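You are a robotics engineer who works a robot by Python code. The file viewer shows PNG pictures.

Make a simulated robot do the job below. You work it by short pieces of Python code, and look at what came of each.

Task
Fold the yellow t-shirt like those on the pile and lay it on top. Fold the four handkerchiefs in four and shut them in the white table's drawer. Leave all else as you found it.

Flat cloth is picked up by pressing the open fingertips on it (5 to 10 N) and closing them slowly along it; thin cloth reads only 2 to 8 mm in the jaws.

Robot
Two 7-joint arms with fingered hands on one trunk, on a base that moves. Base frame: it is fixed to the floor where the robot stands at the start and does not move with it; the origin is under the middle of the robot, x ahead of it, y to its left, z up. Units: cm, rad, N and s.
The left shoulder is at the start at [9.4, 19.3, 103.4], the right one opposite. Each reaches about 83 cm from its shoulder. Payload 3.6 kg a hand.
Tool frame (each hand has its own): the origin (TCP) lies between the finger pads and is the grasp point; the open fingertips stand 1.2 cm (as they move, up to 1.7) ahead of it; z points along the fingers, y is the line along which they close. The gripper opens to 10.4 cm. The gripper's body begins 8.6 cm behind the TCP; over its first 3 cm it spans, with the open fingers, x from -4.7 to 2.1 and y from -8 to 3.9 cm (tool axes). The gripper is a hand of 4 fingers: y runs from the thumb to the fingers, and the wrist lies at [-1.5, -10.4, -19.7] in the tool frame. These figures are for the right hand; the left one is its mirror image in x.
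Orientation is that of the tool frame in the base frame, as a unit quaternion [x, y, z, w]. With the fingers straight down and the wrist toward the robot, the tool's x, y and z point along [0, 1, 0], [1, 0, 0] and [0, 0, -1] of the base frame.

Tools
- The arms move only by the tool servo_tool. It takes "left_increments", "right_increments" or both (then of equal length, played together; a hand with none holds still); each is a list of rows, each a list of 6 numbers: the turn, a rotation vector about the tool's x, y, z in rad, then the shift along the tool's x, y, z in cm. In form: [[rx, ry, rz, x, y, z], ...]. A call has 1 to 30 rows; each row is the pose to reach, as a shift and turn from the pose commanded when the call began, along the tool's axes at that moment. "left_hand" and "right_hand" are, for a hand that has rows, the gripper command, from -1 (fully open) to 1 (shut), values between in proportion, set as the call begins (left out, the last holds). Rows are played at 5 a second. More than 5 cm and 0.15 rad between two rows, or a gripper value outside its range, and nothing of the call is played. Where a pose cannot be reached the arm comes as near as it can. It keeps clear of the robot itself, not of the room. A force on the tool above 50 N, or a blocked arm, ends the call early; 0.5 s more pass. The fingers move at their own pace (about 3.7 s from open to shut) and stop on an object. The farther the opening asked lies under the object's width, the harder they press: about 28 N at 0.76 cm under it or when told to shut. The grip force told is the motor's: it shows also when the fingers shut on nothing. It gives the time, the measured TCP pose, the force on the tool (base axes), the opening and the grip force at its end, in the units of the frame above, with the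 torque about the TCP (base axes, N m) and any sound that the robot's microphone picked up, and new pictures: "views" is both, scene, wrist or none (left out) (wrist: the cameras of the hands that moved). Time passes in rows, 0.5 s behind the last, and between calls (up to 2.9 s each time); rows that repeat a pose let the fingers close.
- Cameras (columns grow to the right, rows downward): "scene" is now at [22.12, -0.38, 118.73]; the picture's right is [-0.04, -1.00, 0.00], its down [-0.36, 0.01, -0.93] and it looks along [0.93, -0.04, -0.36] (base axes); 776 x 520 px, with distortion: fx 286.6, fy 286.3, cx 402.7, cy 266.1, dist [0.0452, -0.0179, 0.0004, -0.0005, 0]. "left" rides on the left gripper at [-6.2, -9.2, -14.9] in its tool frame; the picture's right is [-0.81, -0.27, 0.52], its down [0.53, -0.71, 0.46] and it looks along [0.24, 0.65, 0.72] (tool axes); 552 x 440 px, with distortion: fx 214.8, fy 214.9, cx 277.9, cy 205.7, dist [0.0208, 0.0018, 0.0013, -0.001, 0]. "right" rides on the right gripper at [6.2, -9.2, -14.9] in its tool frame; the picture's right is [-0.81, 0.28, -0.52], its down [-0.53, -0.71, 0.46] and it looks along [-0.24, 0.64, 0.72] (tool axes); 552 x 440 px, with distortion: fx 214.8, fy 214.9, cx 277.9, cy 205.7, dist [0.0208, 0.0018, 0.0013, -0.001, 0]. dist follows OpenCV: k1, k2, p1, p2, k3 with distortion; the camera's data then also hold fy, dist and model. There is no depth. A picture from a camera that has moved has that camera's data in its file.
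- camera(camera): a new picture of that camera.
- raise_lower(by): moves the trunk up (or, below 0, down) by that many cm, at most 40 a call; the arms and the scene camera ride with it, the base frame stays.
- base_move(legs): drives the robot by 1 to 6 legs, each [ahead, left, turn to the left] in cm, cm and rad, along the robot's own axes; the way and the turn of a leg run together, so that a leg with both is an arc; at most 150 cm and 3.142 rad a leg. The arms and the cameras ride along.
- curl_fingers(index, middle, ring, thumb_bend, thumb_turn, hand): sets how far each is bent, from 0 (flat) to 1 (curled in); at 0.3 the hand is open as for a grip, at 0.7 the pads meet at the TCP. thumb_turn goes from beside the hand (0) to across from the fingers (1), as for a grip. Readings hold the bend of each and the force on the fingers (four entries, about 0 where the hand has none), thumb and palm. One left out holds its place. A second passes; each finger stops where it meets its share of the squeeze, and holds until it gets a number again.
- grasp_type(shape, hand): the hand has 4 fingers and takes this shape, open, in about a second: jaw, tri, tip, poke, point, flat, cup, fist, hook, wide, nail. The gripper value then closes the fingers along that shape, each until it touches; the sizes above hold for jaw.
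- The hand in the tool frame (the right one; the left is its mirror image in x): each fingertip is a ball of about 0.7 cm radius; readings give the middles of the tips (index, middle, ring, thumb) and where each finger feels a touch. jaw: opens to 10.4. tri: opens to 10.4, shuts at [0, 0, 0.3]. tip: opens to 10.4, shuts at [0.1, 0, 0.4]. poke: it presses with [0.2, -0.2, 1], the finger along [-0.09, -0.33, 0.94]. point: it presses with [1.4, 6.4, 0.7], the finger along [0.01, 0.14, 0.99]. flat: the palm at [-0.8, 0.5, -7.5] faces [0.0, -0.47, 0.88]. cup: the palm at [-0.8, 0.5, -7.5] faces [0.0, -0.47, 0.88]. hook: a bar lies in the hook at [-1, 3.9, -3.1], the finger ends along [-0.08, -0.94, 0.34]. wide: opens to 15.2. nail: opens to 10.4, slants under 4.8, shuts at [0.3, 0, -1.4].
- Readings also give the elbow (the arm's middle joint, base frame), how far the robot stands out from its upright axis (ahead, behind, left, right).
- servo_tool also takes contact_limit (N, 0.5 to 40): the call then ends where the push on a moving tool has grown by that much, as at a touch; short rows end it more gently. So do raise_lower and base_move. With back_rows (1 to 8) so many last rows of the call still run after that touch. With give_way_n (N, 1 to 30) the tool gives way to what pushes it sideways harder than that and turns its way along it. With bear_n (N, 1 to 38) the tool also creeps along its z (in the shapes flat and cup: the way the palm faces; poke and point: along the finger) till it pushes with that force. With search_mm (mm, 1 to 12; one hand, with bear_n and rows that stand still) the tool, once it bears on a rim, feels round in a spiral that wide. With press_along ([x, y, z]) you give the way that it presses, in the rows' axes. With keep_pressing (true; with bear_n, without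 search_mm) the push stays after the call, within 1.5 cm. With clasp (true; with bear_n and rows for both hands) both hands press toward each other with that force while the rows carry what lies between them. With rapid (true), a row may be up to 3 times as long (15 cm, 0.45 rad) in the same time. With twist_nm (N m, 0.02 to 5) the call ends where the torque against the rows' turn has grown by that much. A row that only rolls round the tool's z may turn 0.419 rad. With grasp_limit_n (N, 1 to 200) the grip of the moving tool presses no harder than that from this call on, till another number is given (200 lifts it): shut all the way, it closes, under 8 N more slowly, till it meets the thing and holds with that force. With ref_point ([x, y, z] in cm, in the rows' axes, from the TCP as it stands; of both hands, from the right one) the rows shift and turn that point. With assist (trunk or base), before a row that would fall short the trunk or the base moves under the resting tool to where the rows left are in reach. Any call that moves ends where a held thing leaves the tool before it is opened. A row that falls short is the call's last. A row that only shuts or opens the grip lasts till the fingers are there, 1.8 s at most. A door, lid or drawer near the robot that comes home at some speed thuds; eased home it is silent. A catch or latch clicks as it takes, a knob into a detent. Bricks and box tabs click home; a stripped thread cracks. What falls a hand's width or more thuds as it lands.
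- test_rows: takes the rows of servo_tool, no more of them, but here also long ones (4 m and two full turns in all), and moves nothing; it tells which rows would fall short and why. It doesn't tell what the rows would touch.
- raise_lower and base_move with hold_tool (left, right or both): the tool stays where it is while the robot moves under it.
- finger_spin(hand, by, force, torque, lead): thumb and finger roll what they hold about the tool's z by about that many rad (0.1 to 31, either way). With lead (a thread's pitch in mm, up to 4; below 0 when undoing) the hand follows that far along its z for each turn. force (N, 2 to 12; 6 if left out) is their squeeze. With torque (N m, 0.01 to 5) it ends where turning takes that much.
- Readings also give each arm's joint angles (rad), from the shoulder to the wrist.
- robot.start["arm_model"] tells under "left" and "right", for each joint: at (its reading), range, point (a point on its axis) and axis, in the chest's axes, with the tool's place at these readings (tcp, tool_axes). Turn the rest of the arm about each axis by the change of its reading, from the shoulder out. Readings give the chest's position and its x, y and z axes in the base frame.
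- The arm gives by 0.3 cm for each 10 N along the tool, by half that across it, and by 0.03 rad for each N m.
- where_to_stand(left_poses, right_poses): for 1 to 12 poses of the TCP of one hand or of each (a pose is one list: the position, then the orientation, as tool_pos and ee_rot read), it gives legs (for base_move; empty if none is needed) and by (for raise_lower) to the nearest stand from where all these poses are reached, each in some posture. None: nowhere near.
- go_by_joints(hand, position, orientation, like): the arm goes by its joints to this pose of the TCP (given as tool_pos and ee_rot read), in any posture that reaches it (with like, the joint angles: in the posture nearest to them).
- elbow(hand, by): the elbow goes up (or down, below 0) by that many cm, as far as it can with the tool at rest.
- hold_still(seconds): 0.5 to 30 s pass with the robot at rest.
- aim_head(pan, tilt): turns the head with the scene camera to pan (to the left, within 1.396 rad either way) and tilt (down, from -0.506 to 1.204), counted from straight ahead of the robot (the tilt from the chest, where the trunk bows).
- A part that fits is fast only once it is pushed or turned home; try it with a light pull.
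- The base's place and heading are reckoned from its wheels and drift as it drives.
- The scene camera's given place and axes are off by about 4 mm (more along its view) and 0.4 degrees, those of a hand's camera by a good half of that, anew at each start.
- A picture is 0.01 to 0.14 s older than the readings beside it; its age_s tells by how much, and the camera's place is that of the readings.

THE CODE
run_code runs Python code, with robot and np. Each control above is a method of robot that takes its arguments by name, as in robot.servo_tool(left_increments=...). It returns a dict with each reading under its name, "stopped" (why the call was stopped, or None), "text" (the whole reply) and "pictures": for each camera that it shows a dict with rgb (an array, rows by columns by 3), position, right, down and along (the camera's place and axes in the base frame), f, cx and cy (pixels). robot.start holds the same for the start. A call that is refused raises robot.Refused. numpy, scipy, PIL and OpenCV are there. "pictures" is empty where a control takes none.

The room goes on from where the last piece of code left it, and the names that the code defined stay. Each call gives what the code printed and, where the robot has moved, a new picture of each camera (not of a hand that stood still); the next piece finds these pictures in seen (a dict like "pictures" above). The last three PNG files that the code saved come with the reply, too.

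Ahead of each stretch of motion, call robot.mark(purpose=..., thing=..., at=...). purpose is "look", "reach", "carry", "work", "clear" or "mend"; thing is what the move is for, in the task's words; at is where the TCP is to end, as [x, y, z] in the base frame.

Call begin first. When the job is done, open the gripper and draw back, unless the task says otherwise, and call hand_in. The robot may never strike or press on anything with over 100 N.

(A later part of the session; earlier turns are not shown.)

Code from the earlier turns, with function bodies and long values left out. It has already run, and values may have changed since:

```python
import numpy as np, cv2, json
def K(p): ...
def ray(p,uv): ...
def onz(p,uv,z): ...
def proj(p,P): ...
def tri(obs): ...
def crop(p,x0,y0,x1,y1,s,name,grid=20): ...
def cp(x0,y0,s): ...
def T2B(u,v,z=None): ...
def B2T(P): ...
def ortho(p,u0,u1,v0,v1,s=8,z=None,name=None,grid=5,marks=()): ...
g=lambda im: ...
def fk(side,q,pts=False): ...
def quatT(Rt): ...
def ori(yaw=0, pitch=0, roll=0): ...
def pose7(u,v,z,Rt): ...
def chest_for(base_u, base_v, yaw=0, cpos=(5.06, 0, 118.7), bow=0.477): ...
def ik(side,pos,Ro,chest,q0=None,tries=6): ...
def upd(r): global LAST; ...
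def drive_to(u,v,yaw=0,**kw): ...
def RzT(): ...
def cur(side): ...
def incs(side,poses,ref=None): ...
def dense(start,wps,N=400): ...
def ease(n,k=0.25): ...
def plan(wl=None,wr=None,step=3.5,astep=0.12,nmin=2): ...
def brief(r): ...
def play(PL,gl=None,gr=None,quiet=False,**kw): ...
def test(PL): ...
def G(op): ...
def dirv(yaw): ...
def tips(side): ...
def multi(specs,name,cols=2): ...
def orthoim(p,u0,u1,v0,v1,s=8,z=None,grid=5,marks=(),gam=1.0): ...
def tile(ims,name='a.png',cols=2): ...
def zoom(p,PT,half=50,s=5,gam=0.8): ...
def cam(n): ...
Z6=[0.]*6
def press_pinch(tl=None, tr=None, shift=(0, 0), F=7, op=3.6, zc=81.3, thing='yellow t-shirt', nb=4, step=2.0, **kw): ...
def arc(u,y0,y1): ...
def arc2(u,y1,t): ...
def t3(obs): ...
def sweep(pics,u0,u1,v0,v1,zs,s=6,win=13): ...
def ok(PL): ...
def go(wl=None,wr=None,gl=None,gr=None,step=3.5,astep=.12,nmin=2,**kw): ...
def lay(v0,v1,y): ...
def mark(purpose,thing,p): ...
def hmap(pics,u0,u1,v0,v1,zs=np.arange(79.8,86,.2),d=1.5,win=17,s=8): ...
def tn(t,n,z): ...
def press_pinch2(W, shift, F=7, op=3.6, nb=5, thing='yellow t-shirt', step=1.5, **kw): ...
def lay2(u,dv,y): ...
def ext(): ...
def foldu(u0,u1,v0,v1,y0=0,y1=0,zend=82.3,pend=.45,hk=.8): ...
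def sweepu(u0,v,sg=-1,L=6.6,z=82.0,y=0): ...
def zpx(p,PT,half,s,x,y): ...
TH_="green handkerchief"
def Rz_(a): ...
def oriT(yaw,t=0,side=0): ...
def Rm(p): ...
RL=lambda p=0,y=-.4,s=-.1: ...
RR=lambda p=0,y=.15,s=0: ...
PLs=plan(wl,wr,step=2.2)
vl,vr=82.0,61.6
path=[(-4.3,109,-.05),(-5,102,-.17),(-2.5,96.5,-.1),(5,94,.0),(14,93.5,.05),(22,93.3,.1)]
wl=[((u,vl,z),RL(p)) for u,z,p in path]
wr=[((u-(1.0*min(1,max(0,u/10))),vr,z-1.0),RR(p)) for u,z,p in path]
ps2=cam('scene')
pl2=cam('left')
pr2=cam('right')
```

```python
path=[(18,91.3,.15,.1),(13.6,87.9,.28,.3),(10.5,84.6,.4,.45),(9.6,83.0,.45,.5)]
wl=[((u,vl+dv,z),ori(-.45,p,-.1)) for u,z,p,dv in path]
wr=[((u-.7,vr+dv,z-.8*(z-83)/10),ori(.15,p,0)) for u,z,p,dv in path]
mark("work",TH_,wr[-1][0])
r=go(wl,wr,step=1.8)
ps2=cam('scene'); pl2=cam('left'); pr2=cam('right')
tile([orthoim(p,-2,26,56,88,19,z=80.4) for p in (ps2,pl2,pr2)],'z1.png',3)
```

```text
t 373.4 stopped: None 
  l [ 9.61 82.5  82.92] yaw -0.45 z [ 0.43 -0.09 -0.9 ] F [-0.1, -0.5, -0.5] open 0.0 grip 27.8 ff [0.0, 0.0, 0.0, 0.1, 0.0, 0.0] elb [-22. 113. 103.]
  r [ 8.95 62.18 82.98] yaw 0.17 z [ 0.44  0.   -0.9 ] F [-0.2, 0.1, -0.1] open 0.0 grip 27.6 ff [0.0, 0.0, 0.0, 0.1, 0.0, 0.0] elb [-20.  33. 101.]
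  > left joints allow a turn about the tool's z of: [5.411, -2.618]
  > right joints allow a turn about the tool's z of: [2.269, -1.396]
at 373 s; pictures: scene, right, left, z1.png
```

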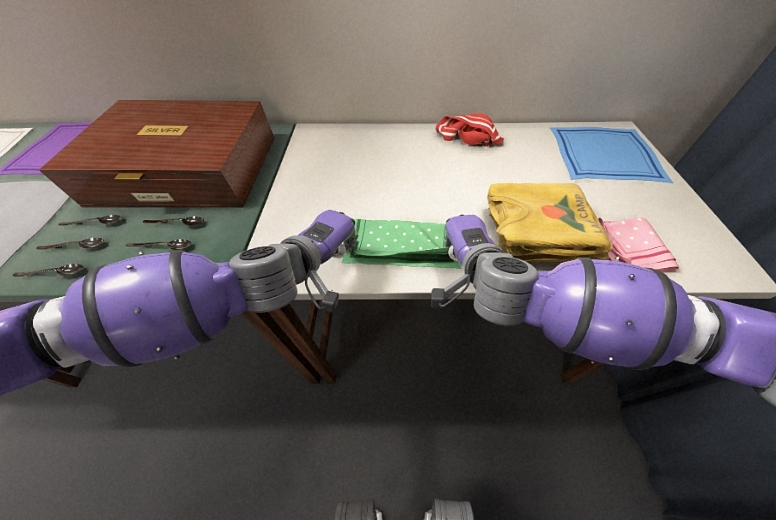

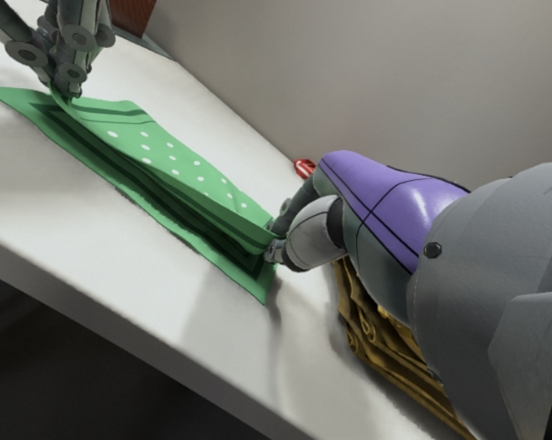

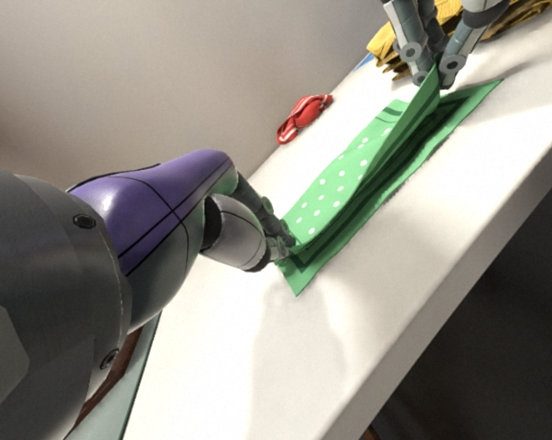

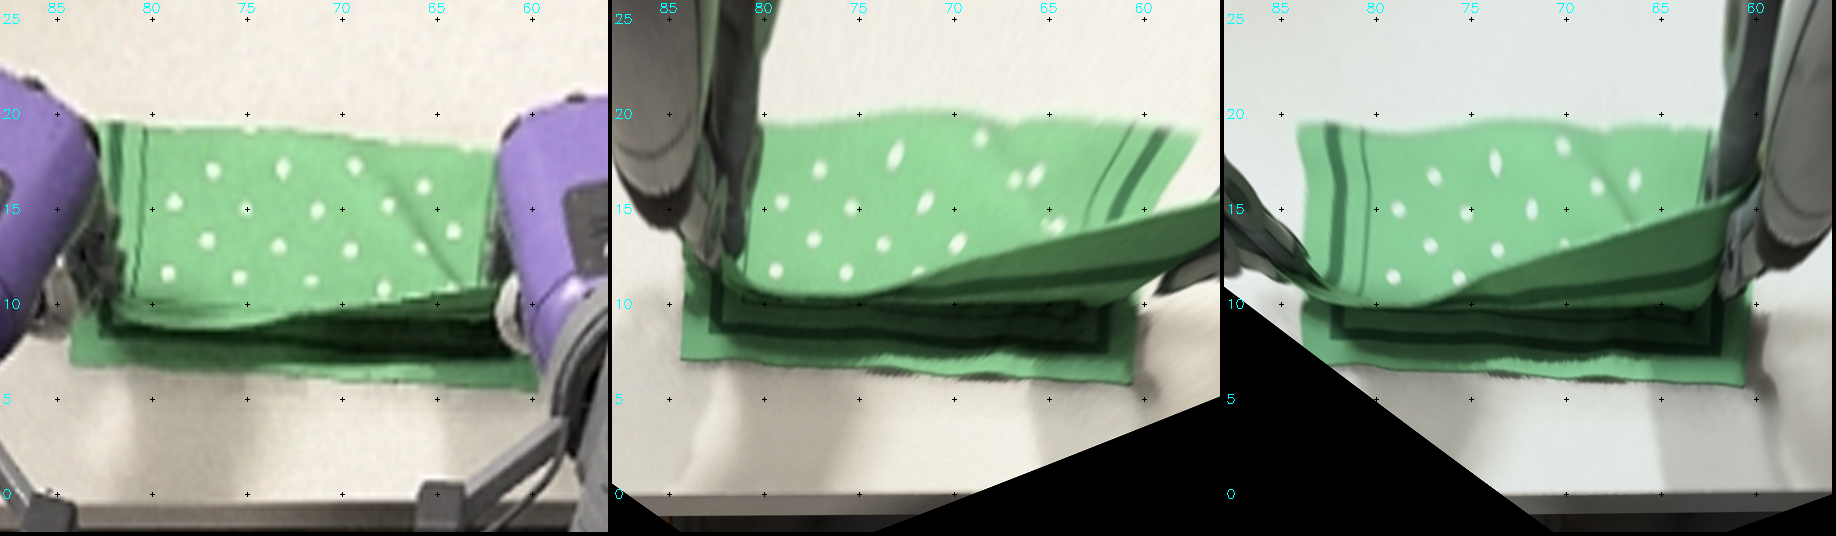

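```python
r=go([((9.2,82.6,82.5),ori(-.45,.45,-.1))],[((8.3,62.25,82.5),ori(.15,.45,0))],step=.6,quiet=True)
mark("clear",TH_,(6,61,88))
wl=[((8.9,82.7,82.55),ori(-.45,.45,-.1)),((7.2,83.4,82.7),ori(-.45,.45,-.1)),((5.6,84.2,83.6),ori(-.45,.4,-.1))]
wr=[((8.0,62.2,82.55),ori(.15,.45,0)),((6.2,61.9,82.7),ori(.15,.45,0)),((4.6,61.6,83.6),ori(.15,.4,0))]
r=go(wl,wr,gl=G(1.5),gr=G(1.5),step=.9,quiet=True)
r=go([((5.5,85,87),ori(-.6,.25,-.05)),((8,85.5,91),ori(-1.0,.05,0))],[((4.5,61,88),ori(.2,.25,0)),((6,59,95),ori(.3,.1,0))],step=2.5)
ps2=cam('scene'); pl2=cam('left'); pr2=cam('right')
tile([orthoim(p,-2,26,56,88,19,z=80.4) for p in (ps2,pl2,pr2)],'z1.png',3)
```

```text
t 378.1 stopped: None 
  l [ 8.07 85.53 91.05] yaw -1.01 z [ 0.04  0.01 -1.  ] F [0.0, -0.3, -0.6] open 1.59 grip 0.0 ff [0.0, 0.1, 0.1, 0.0, 0.1, 0.1] elb [-18. 114. 116.]
  r [ 6.01 59.04 95.04] yaw 0.30 z [ 0.1   0.   -0.99] F [-0.3, -0.1, -0.3] open 1.56 grip 0.0 ff [0.1, 0.1, 0.0, 0.1, 0.1, 0.0] elb [-19.  29. 111.]
  > left joints allow a turn about the tool's z of: [2.793, -2.967]
  > right joints allow a turn about the tool's z of: [2.094, -3.665]
at 378 s; pictures: scene, right, left, z1.png
```

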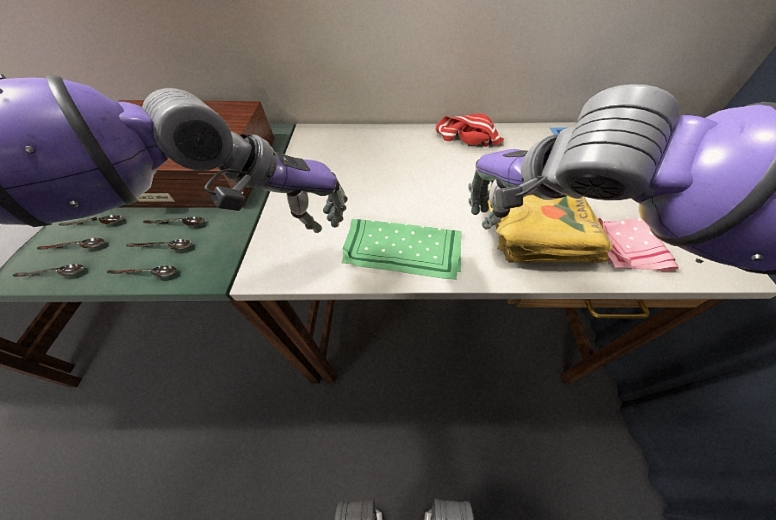

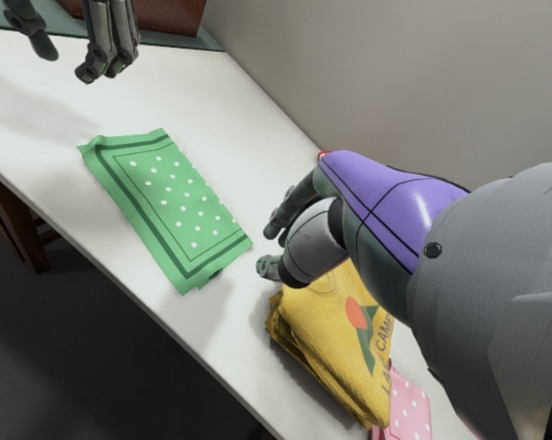

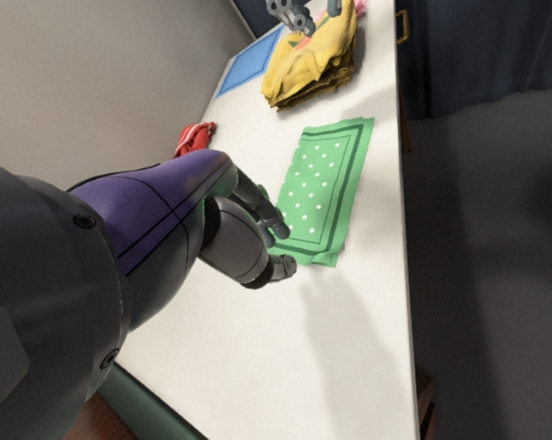

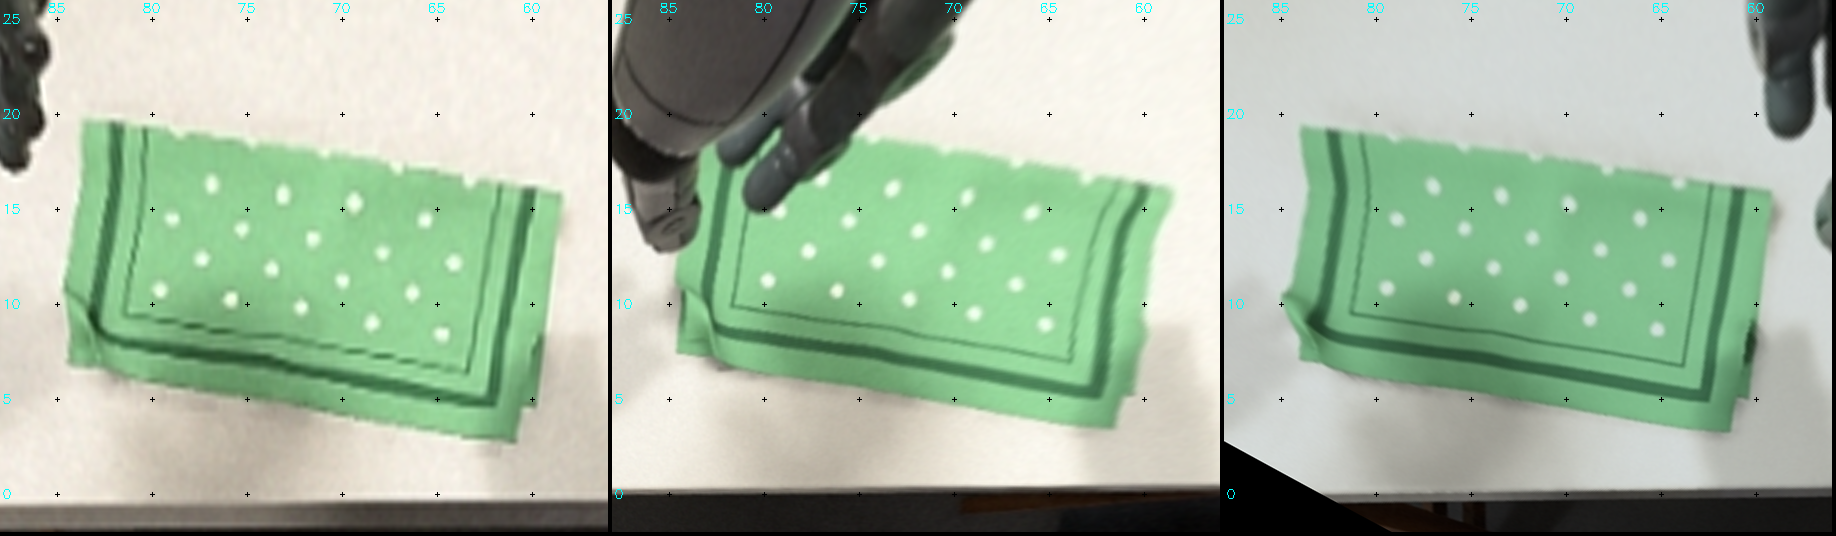

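```python
Rf=ori(-1.71)
mark("reach",TH_,(9.4,61.25,84))
r=go([((9,77,91),ori(-1.35)),((9.3,65,88.5),ori(-1.65)),((9.4,61.3,84),Rf)],[((3,50,99),ori(.3,.1)),((0,43,102),ori(.3,.05))],gl=G(3.3),gr=G(3.3),step=3.2)
pl2=cam('left');T_=tips('left');print(T_)
tile([orthoim(pl2,0,20,54,74,30,z=80.4,marks=[t[:2] for t in T_])],'z1.png',1)
```

```text
t 381.7 stopped: None 
  l [ 9.57 61.28 84.01] yaw -1.70 z [ 0. -0. -1.] F [-0.1, -0.3, -0.5] open 3.3 grip 0.1 ff [0.1, 0.0, 0.0, 0.1, 0.0, 0.0] elb [ -8.  91. 109.]
  r [ -0.05  43.04 102.05] yaw 0.29 z [ 0.05 -0.   -1.  ] F [-0.1, -0.2, 0.1] open 3.15 grip 0.0 ff [0.0, 0.0, 0.0, 0.0, 0.0, 0.0] elb [-33.  21. 118.]
  > left joints allow a turn about the tool's z of: [0.349, -0.524]
  > right joints allow a turn about the tool's z of: [2.269, -3.491]
[[ 8.67 59.03 83.65]
 [10.34 58.77 83.62]
 [12.03 58.6  84.04]
 [ 9.85 63.63 83.72]]
at 382 s; pictures: scene, right, left, z1.png
```

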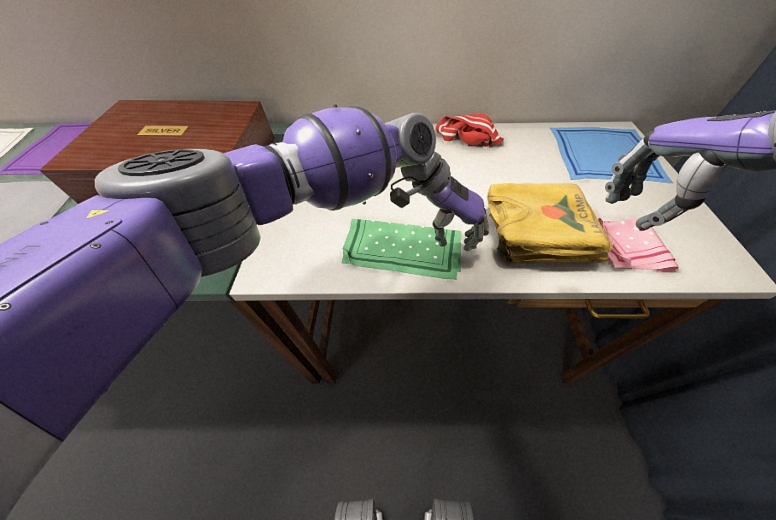

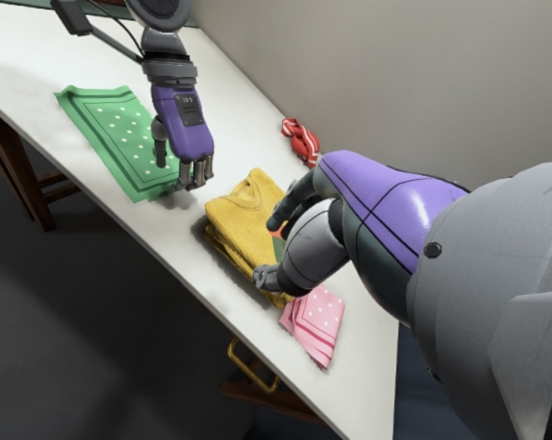

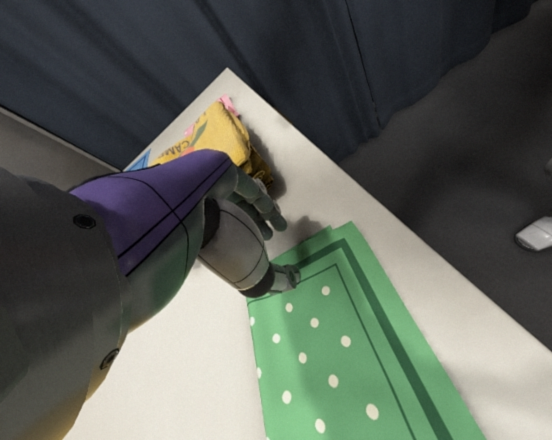

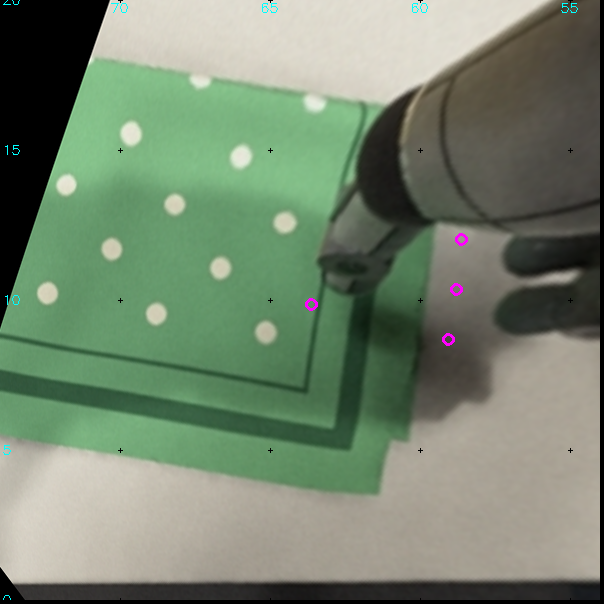

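```python
r=press_pinch2({'left':[((9.2,61.45,81.7),Rf)]},{'left':-1.6},F=7,op=3.3,nb=4,thing=TH_)
p0=cur('left')[0]
a_=np.array([.137,.99,0]);L_=(82.0-p0[1])/.99
def farc(p0,a_,L_,angs,yaw,zend=82.5,rend=-.45,hk=.8):
    W=[]
    for t in angs:
        f=t/np.pi;p=p0+a_*L_/2*(1-np.cos(t)*(1 if t==np.pi else .97));p[2]=p0[2]+(zend-p0[2])*f+hk*L_/2*np.sin(t)
        W.append((p,oriT(yaw,-rend*f)))
    return W
WF=farc(p0,a_,L_,(.35,.9,1.57,2.25,2.75,np.pi),-1.71)
print([(w[0].round(1),w[1][:,2].round(2)) for w in WF], ok(plan(WF)))
mark("work",TH_,WF[-1][0])
r=go(WF[:2],step=1.6)
ps2=cam('scene'); pl2=cam('left'); pr2=cam('right')
PH=(10,64,83)
tile([zoom(ps2,PH,50,6),zoom(pr2,PH,50,6),zoom(pl2,PH,150,2)],'z1.png',3)
```

```text
t 383.5 stopped: None 
  l [ 9.19 61.38 81.2 ] yaw -1.71 z [ 0.01 -0.   -1.  ] F [-1.2, 0.4, 9.2] open 3.36 grip 0.0 ff [0.9, 0.0, 0.1, 0.0, 0.1, 0.0] elb [ -9.  90. 108.]
  r [ -0.1   43.06 102.07] yaw 0.29 z [ 0.05 -0.   -1.  ] F [-0.1, -0.1, 0.0] open 3.15 grip 0.1 ff [0.0, 0.1, 0.0, 0.1, 0.0, 0.0] elb [-33.  21. 118.]
  > left joints allow a turn about the tool's z of: [0.349, -0.524]
t 385.6 stopped: None 
  l [ 9.44 62.88 81.29] yaw -1.71 z [ 0.01 -0.01 -1.  ] F [0.6, -0.4, 8.4] open 0.0 grip 28.3 ff [0.1, 0.9, 0.1, 0.2, 0.0, 0.0] elb [ -9.  92. 108.]
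  r [ -0.09  43.07 102.06] yaw 0.29 z [ 0.05 -0.   -1.  ] F [-0.1, -0.2, -0.1] open 3.15 grip 0.1 ff [0.0, 0.1, 0.0, 0.1, 0.0, 0.0] elb [-33.  21. 118.]
  > left joints allow a turn about the tool's z of: [0.349, -0.524]
[(array([ 9.6, 63.7, 84.1]), array([-0.01, -0.05, -1.  ])), (array([10. , 66.7, 87.7]), array([-0.02, -0.13, -0.99])), (array([10.8, 72.4, 89.6]), array([-0.03, -0.22, -0.97])), (array([11.6, 78.3, 88.2]), array([-0.04, -0.31, -0.95])), (array([11.9, 81. , 85.3]), array([-0.05, -0.38, -0.92])), (array([12.1, 82. , 82.5]), array([-0.06, -0.43, -0.9 ]))] True
t 387.5 stopped: None 
  l [ 9.93 66.72 87.25] yaw -1.71 z [-0.02 -0.12 -0.99] F [0.1, -0.5, -0.8] open 0.0 grip 27.8 ff [0.1, 0.0, 0.1, 0.0, 0.1, 0.0] elb [ -9.  97. 109.]
  r [ -0.05  43.03 102.05] yaw 0.29 z [ 0.05 -0.   -1.  ] F [-0.2, -0.2, -0.1] open 3.15 grip 0.1 ff [0.0, 0.0, 0.0, 0.0, 0.1, 0.1] elb [-33.  21. 118.]
  > left joints allow a turn about the tool's z of: [0.524, -0.524]
at 388 s; pictures: scene, left, z1.png
```

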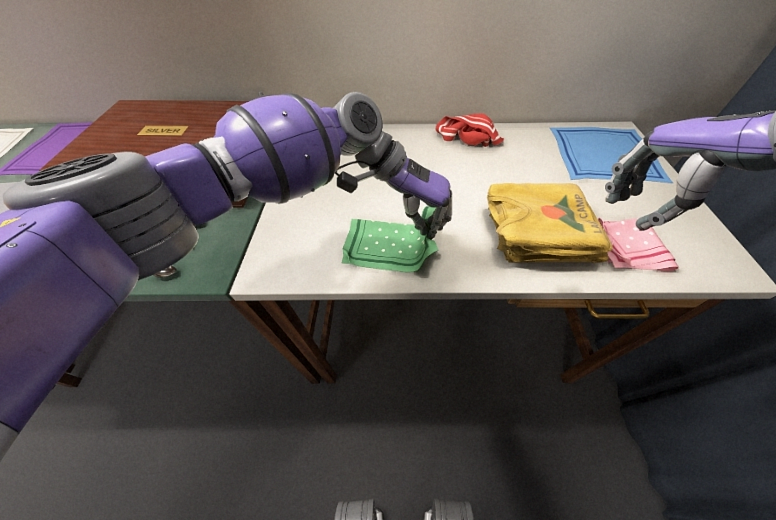

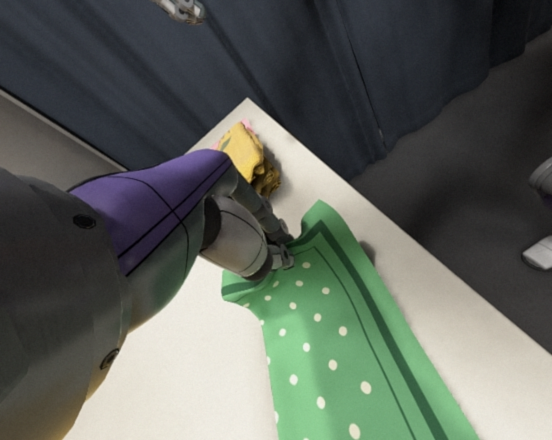

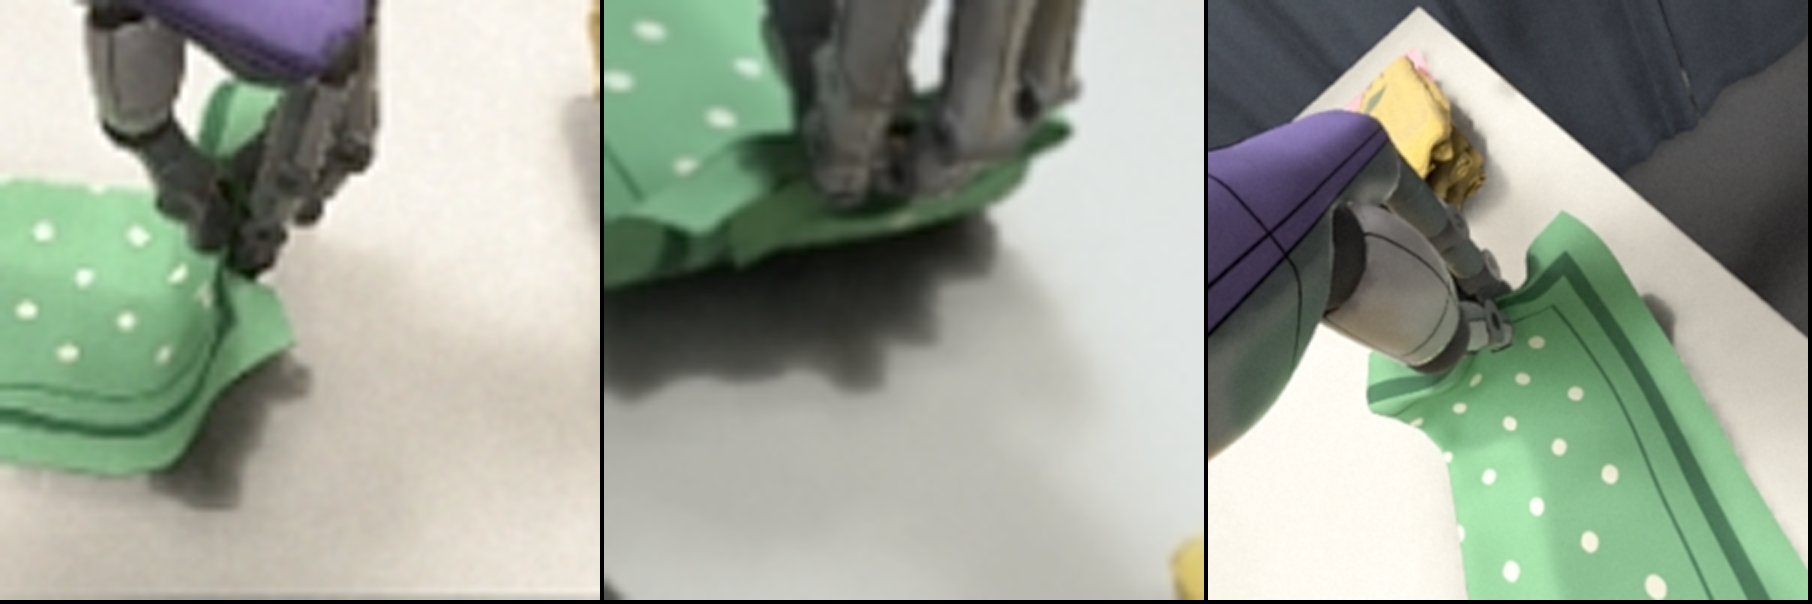

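```python
r=go(WF[2:5]+[(WF[5][0]+[0,0,.5],WF[5][1])],step=2.2)
ps2=cam('scene'); pl2=cam('left'); pr2=cam('right')
tile([orthoim(p,0,24,66,90,25,z=80.5) for p in (ps2,pl2,pr2)],'z1.png',3)
```

```text
t 390.5 stopped: None 
  l [12.12 82.02 83.01] yaw -1.71 z [-0.06 -0.43 -0.9 ] F [0.2, -0.6, -0.9] open 0.0 grip 28.1 ff [0.0, 0.1, 0.0, 0.0, 0.0, 0.0] elb [-11. 101. 105.]
  r [ -0.05  43.04 102.05] yaw 0.29 z [ 0.05 -0.   -1.  ] F [-0.1, -0.2, 0.0] open 3.15 grip 0.1 ff [0.1, 0.0, 0.1, 0.0, 0.0, 0.1] elb [-33.  21. 118.]
  > left joints allow a turn about the tool's z of: [0.0, -1.047]
at 390 s; pictures: scene, left, z1.png
```

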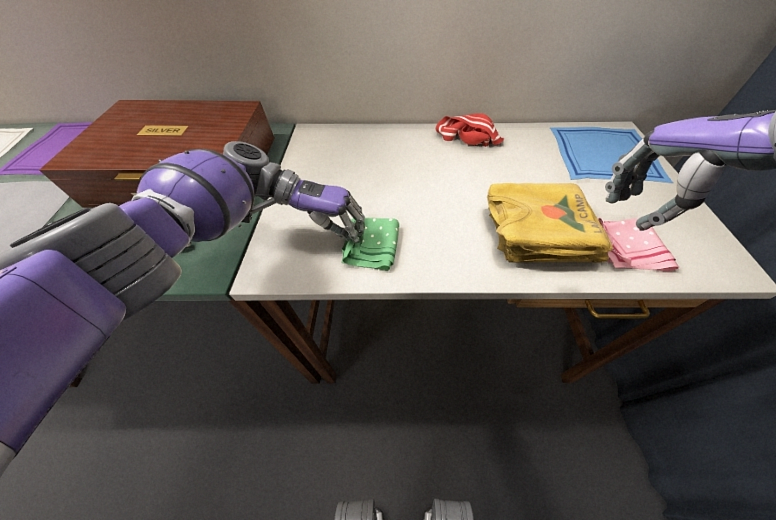

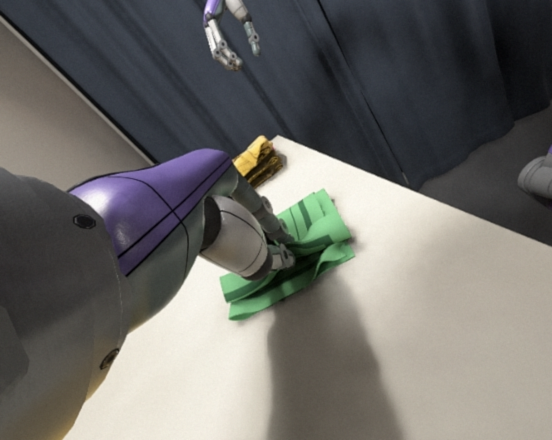

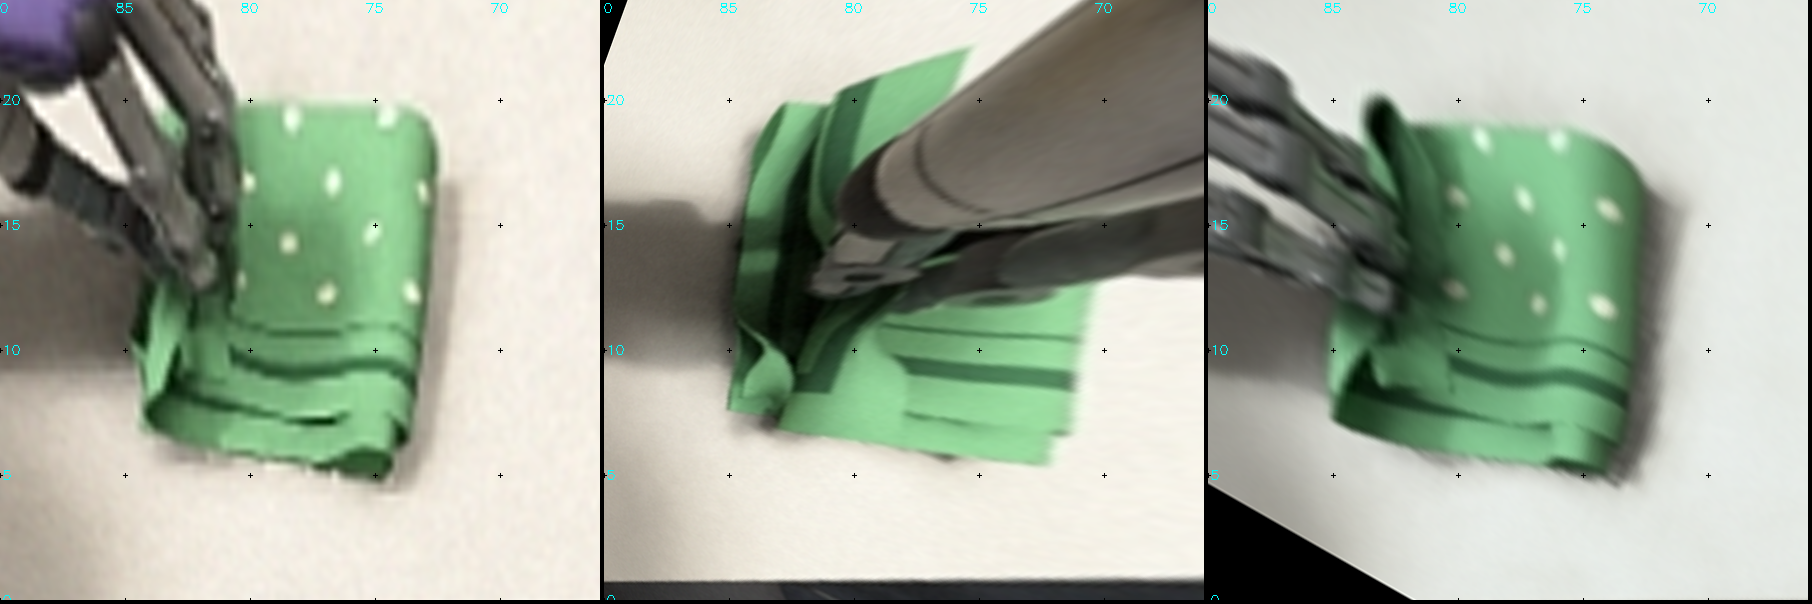

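```python
mark("clear",TH_,(11,80,88))
Rq=WF[5][1]
r=go([((12.0,81.7,82.85),Rq)],gl=G(1.4),nmin=4,quiet=True)
r=go([((11.9,82.2,84.5),oriT(-1.71,.3)),((11,80,88),oriT(-1.6,.05))],step=1.8)
ps2=cam('scene'); pl2=cam('left'); pr2=cam('right')
tile([orthoim(p,0,24,66,90,25,z=80.5) for p in (ps2,pl2,pr2)],'z1.png',3)
```

```text
t 393.7 stopped: None 
  l [11.01 80.03 88.  ] yaw -1.60 z [-0.   -0.05 -1.  ] F [0.2, -0.5, -0.5] open 1.59 grip 0.0 ff [0.0, 0.1, 0.1, 0.0, 0.0, 0.0] elb [-12. 106. 111.]
  r [ -0.05  43.04 102.04] yaw 0.29 z [ 0.05 -0.   -1.  ] F [-0.4, -0.2, -0.1] open 3.15 grip 0.1 ff [0.0, 0.1, 0.0, 0.0, 0.0, 0.0] elb [-33.  21. 118.]
  > left joints allow a turn about the tool's z of: [0.873, -4.014]
at 394 s; pictures: scene, left, z1.png
```

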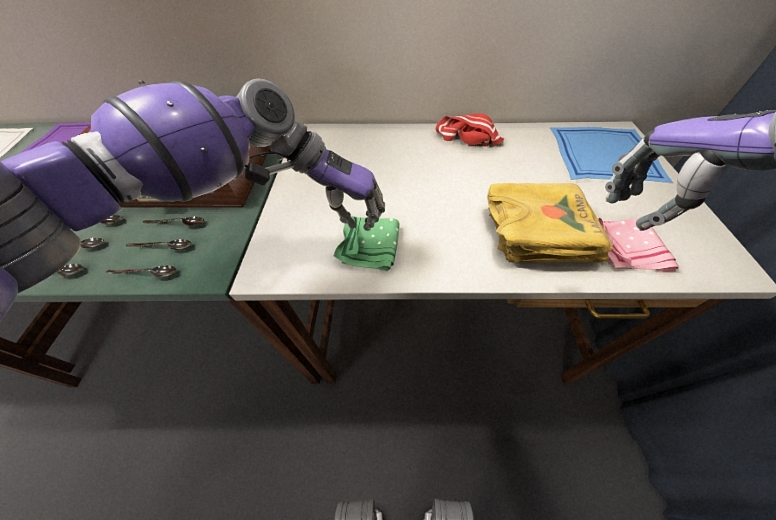

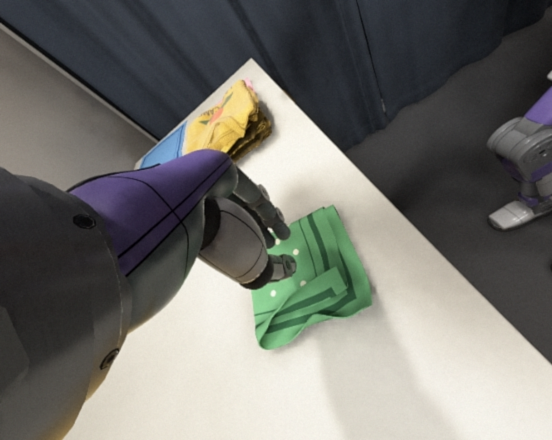

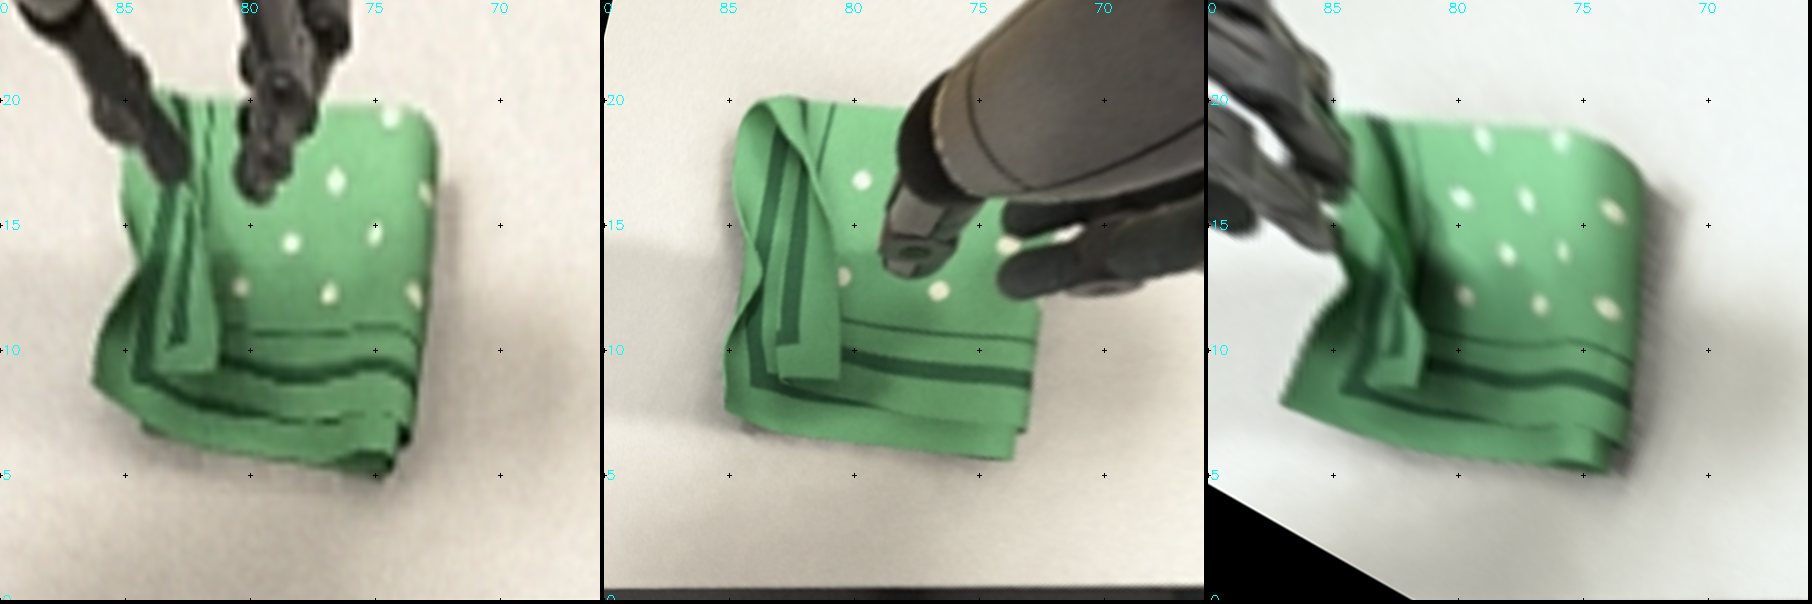

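```python
Rs=oriT(-1.55,-.05)
mark("work",TH_,(9.8,86.5,82.1))
r=go([((10.6,77.8,85),Rs),((10.4,78.2,82.6),Rs),((10.2,80.5,82.15),Rs),((10.0,84,82.0),Rs),((9.8,86.6,82.0),Rs),((9.8,87.6,84),Rs),((10,86,90),ori(-1.2))],gl=G(.3),step=1.3)
ps2=cam('scene'); pl2=cam('left'); pr2=cam('right')
tile([orthoim(p,0,24,66,90,25,z=80.5) for p in (ps2,pl2,pr2)],'z1.png',3)
```

```text
t 399.9 stopped: None 
  l [10.04 86.   90.05] yaw -1.20 z [-0. -0. -1.] F [-0.1, -0.7, -0.9] open 0.21 grip 0.0 ff [0.0, 0.0, 0.0, 0.0, 0.1, 0.1] elb [-16. 112. 113.]
  r [ -0.05  43.04 102.04] yaw 0.29 z [ 0.05 -0.   -1.  ] F [-0.1, -0.2, -0.2] open 3.15 grip 0.0 ff [0.0, 0.0, 0.0, 0.1, 0.0, 0.1] elb [-33.  21. 118.]
  > left joints allow a turn about the tool's z of: [2.269, -3.491]
at 400 s; pictures: scene, left, z1.png
```

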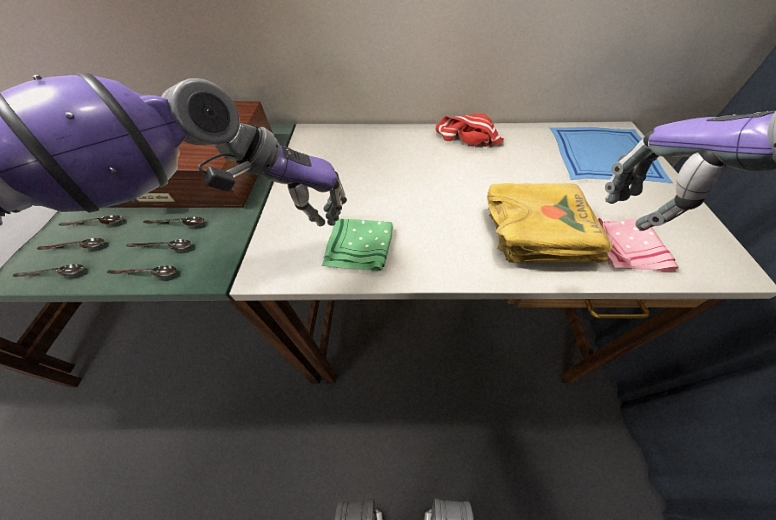

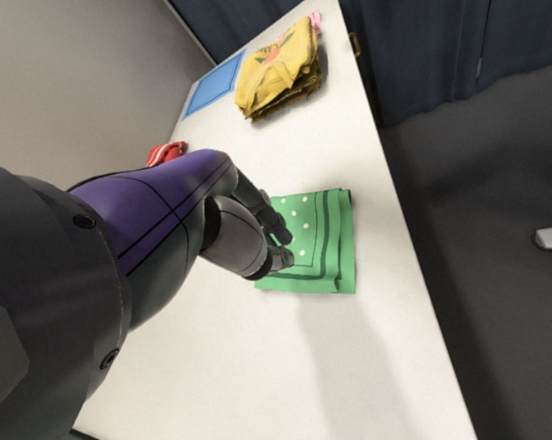

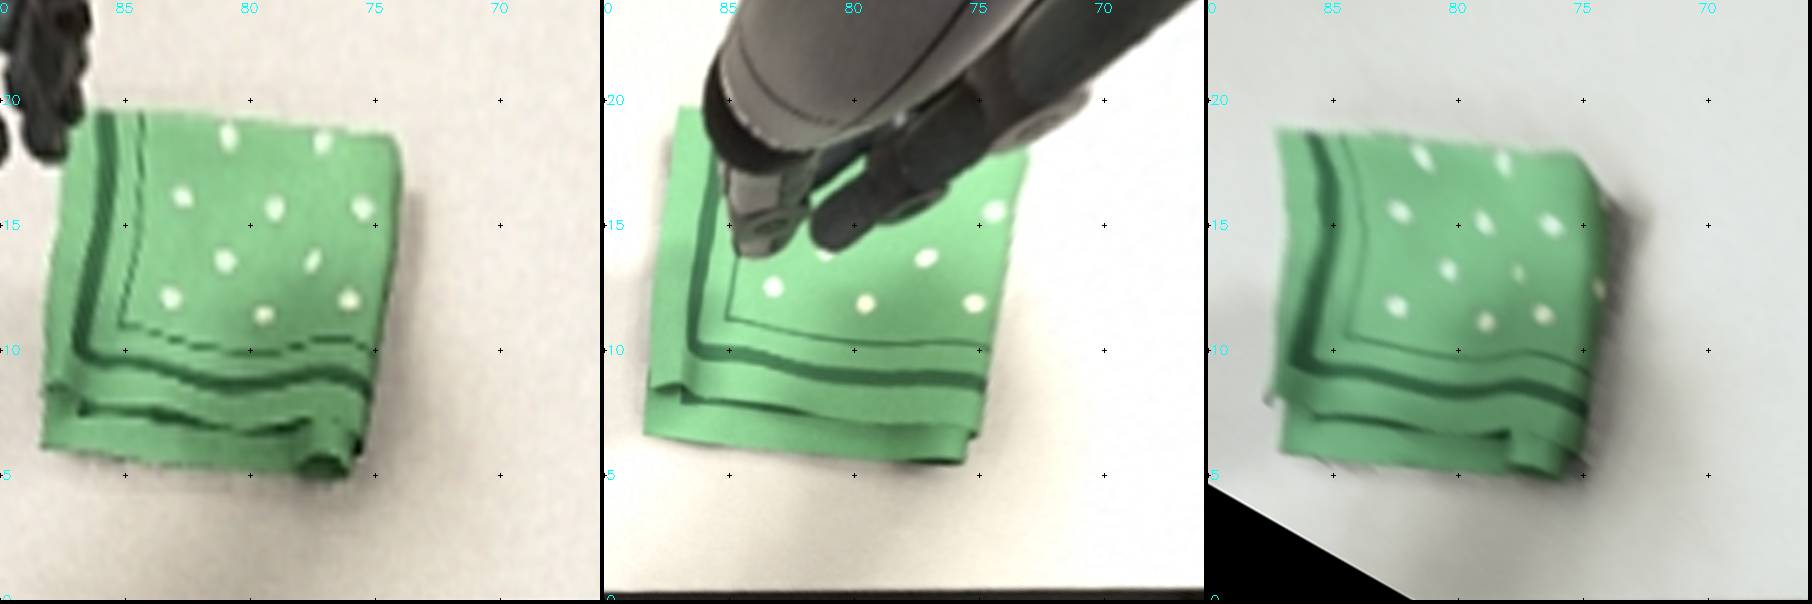

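```python
MEND=True
Rs=ori(-1.65)
mark("work",TH_,(12.4,77.5,81.8))
r=go([((12.3,82,86),ori(-1.55)),((12.8,80.9,83),Rs),((12.8,80.6,81.8),Rs)],step=1.8,quiet=True)
r=go([((12.45,77.6,81.8),Rs)],step=.8)
MEND=False
ps2=cam('scene'); pl2=cam('left'); pr2=cam('right')
tile([orthoim(p,0,24,66,90,25,z=80.5) for p in (ps2,pl2,pr2)],'z1.png',3)
```

```text
t 403.3 stopped: None 
  l [12.45 77.63 81.84] yaw -1.65 z [ 0. -0. -1.] F [-0.1, -0.6, -0.5] open 0.21 grip 0.0 ff [0.0, 0.0, 0.0, 0.0, 0.0, 0.1] elb [-10. 101. 108.]
  r [ -0.05  43.04 102.04] yaw 0.29 z [ 0.05 -0.   -1.  ] F [-0.4, -0.2, 0.0] open 3.15 grip 0.0 ff [0.0, 0.0, 0.0, 0.1, 0.0, 0.0] elb [-33.  21. 118.]
  > left joints allow a turn about the tool's z of: [0.349, -0.698]
at 403 s; pictures: scene, left, z1.png
```

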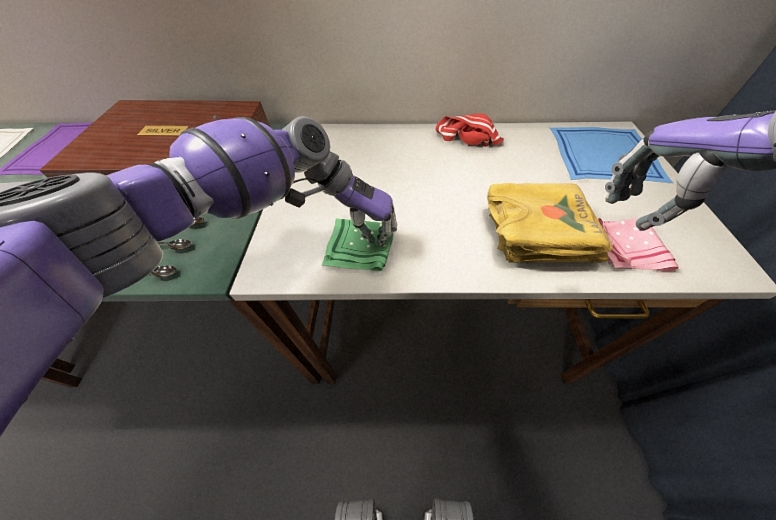

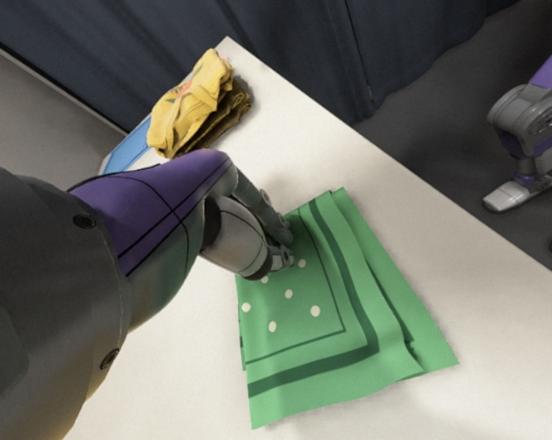

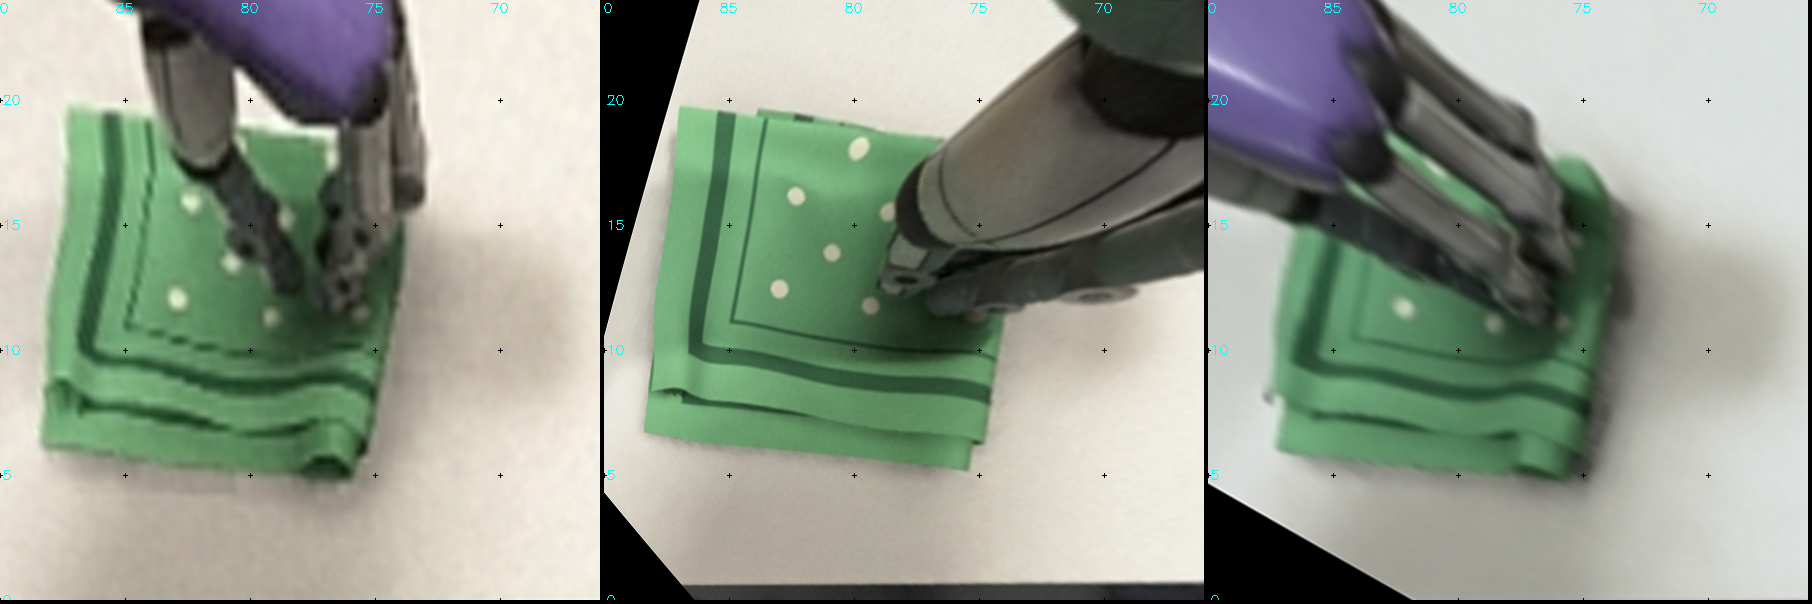

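```python
MEND=True
mark("work",TH_,(13.2,77.8,81.5))
r=go([((12.9,79,83),Rs),((13.6,80.8,82.6),Rs),((13.6,80.9,81.7),Rs)],step=1.3,quiet=True)
r=upd(robot.servo_tool(left_increments=[Z6]*3+[[0,0,0,-.05*i,.5*i,0] for i in range(1,7)],bear_n=1.5));brief(r)
MEND=False
ps2=cam('scene'); pl2=cam('left'); pr2=cam('right')
tile([orthoim(p,0,24,66,90,25,z=80.5) for p in (ps2,pl2,pr2)],'z1.png',3)
```

```text
t 407.2 stopped: None 
  l [13.09 77.96 81.45] yaw -1.65 z [ 0.    0.01 -1.  ] F [-0.1, 0.5, 1.9] open 0.3 grip 0.0 ff [0.0, 0.0, 0.0, 0.0, 0.0, 0.1] elb [-10. 100. 108.]
  r [ -0.07  43.05 102.05] yaw 0.29 z [ 0.05 -0.   -1.  ] F [-0.4, -0.3, -0.2] open 3.15 grip 0.1 ff [0.0, 0.0, 0.0, 0.1, 0.1, 0.0] elb [-33.  21. 118.]
  > left joints allow a turn about the tool's z of: [0.349, -0.698]
at 407 s; pictures: scene, left, z1.png
```

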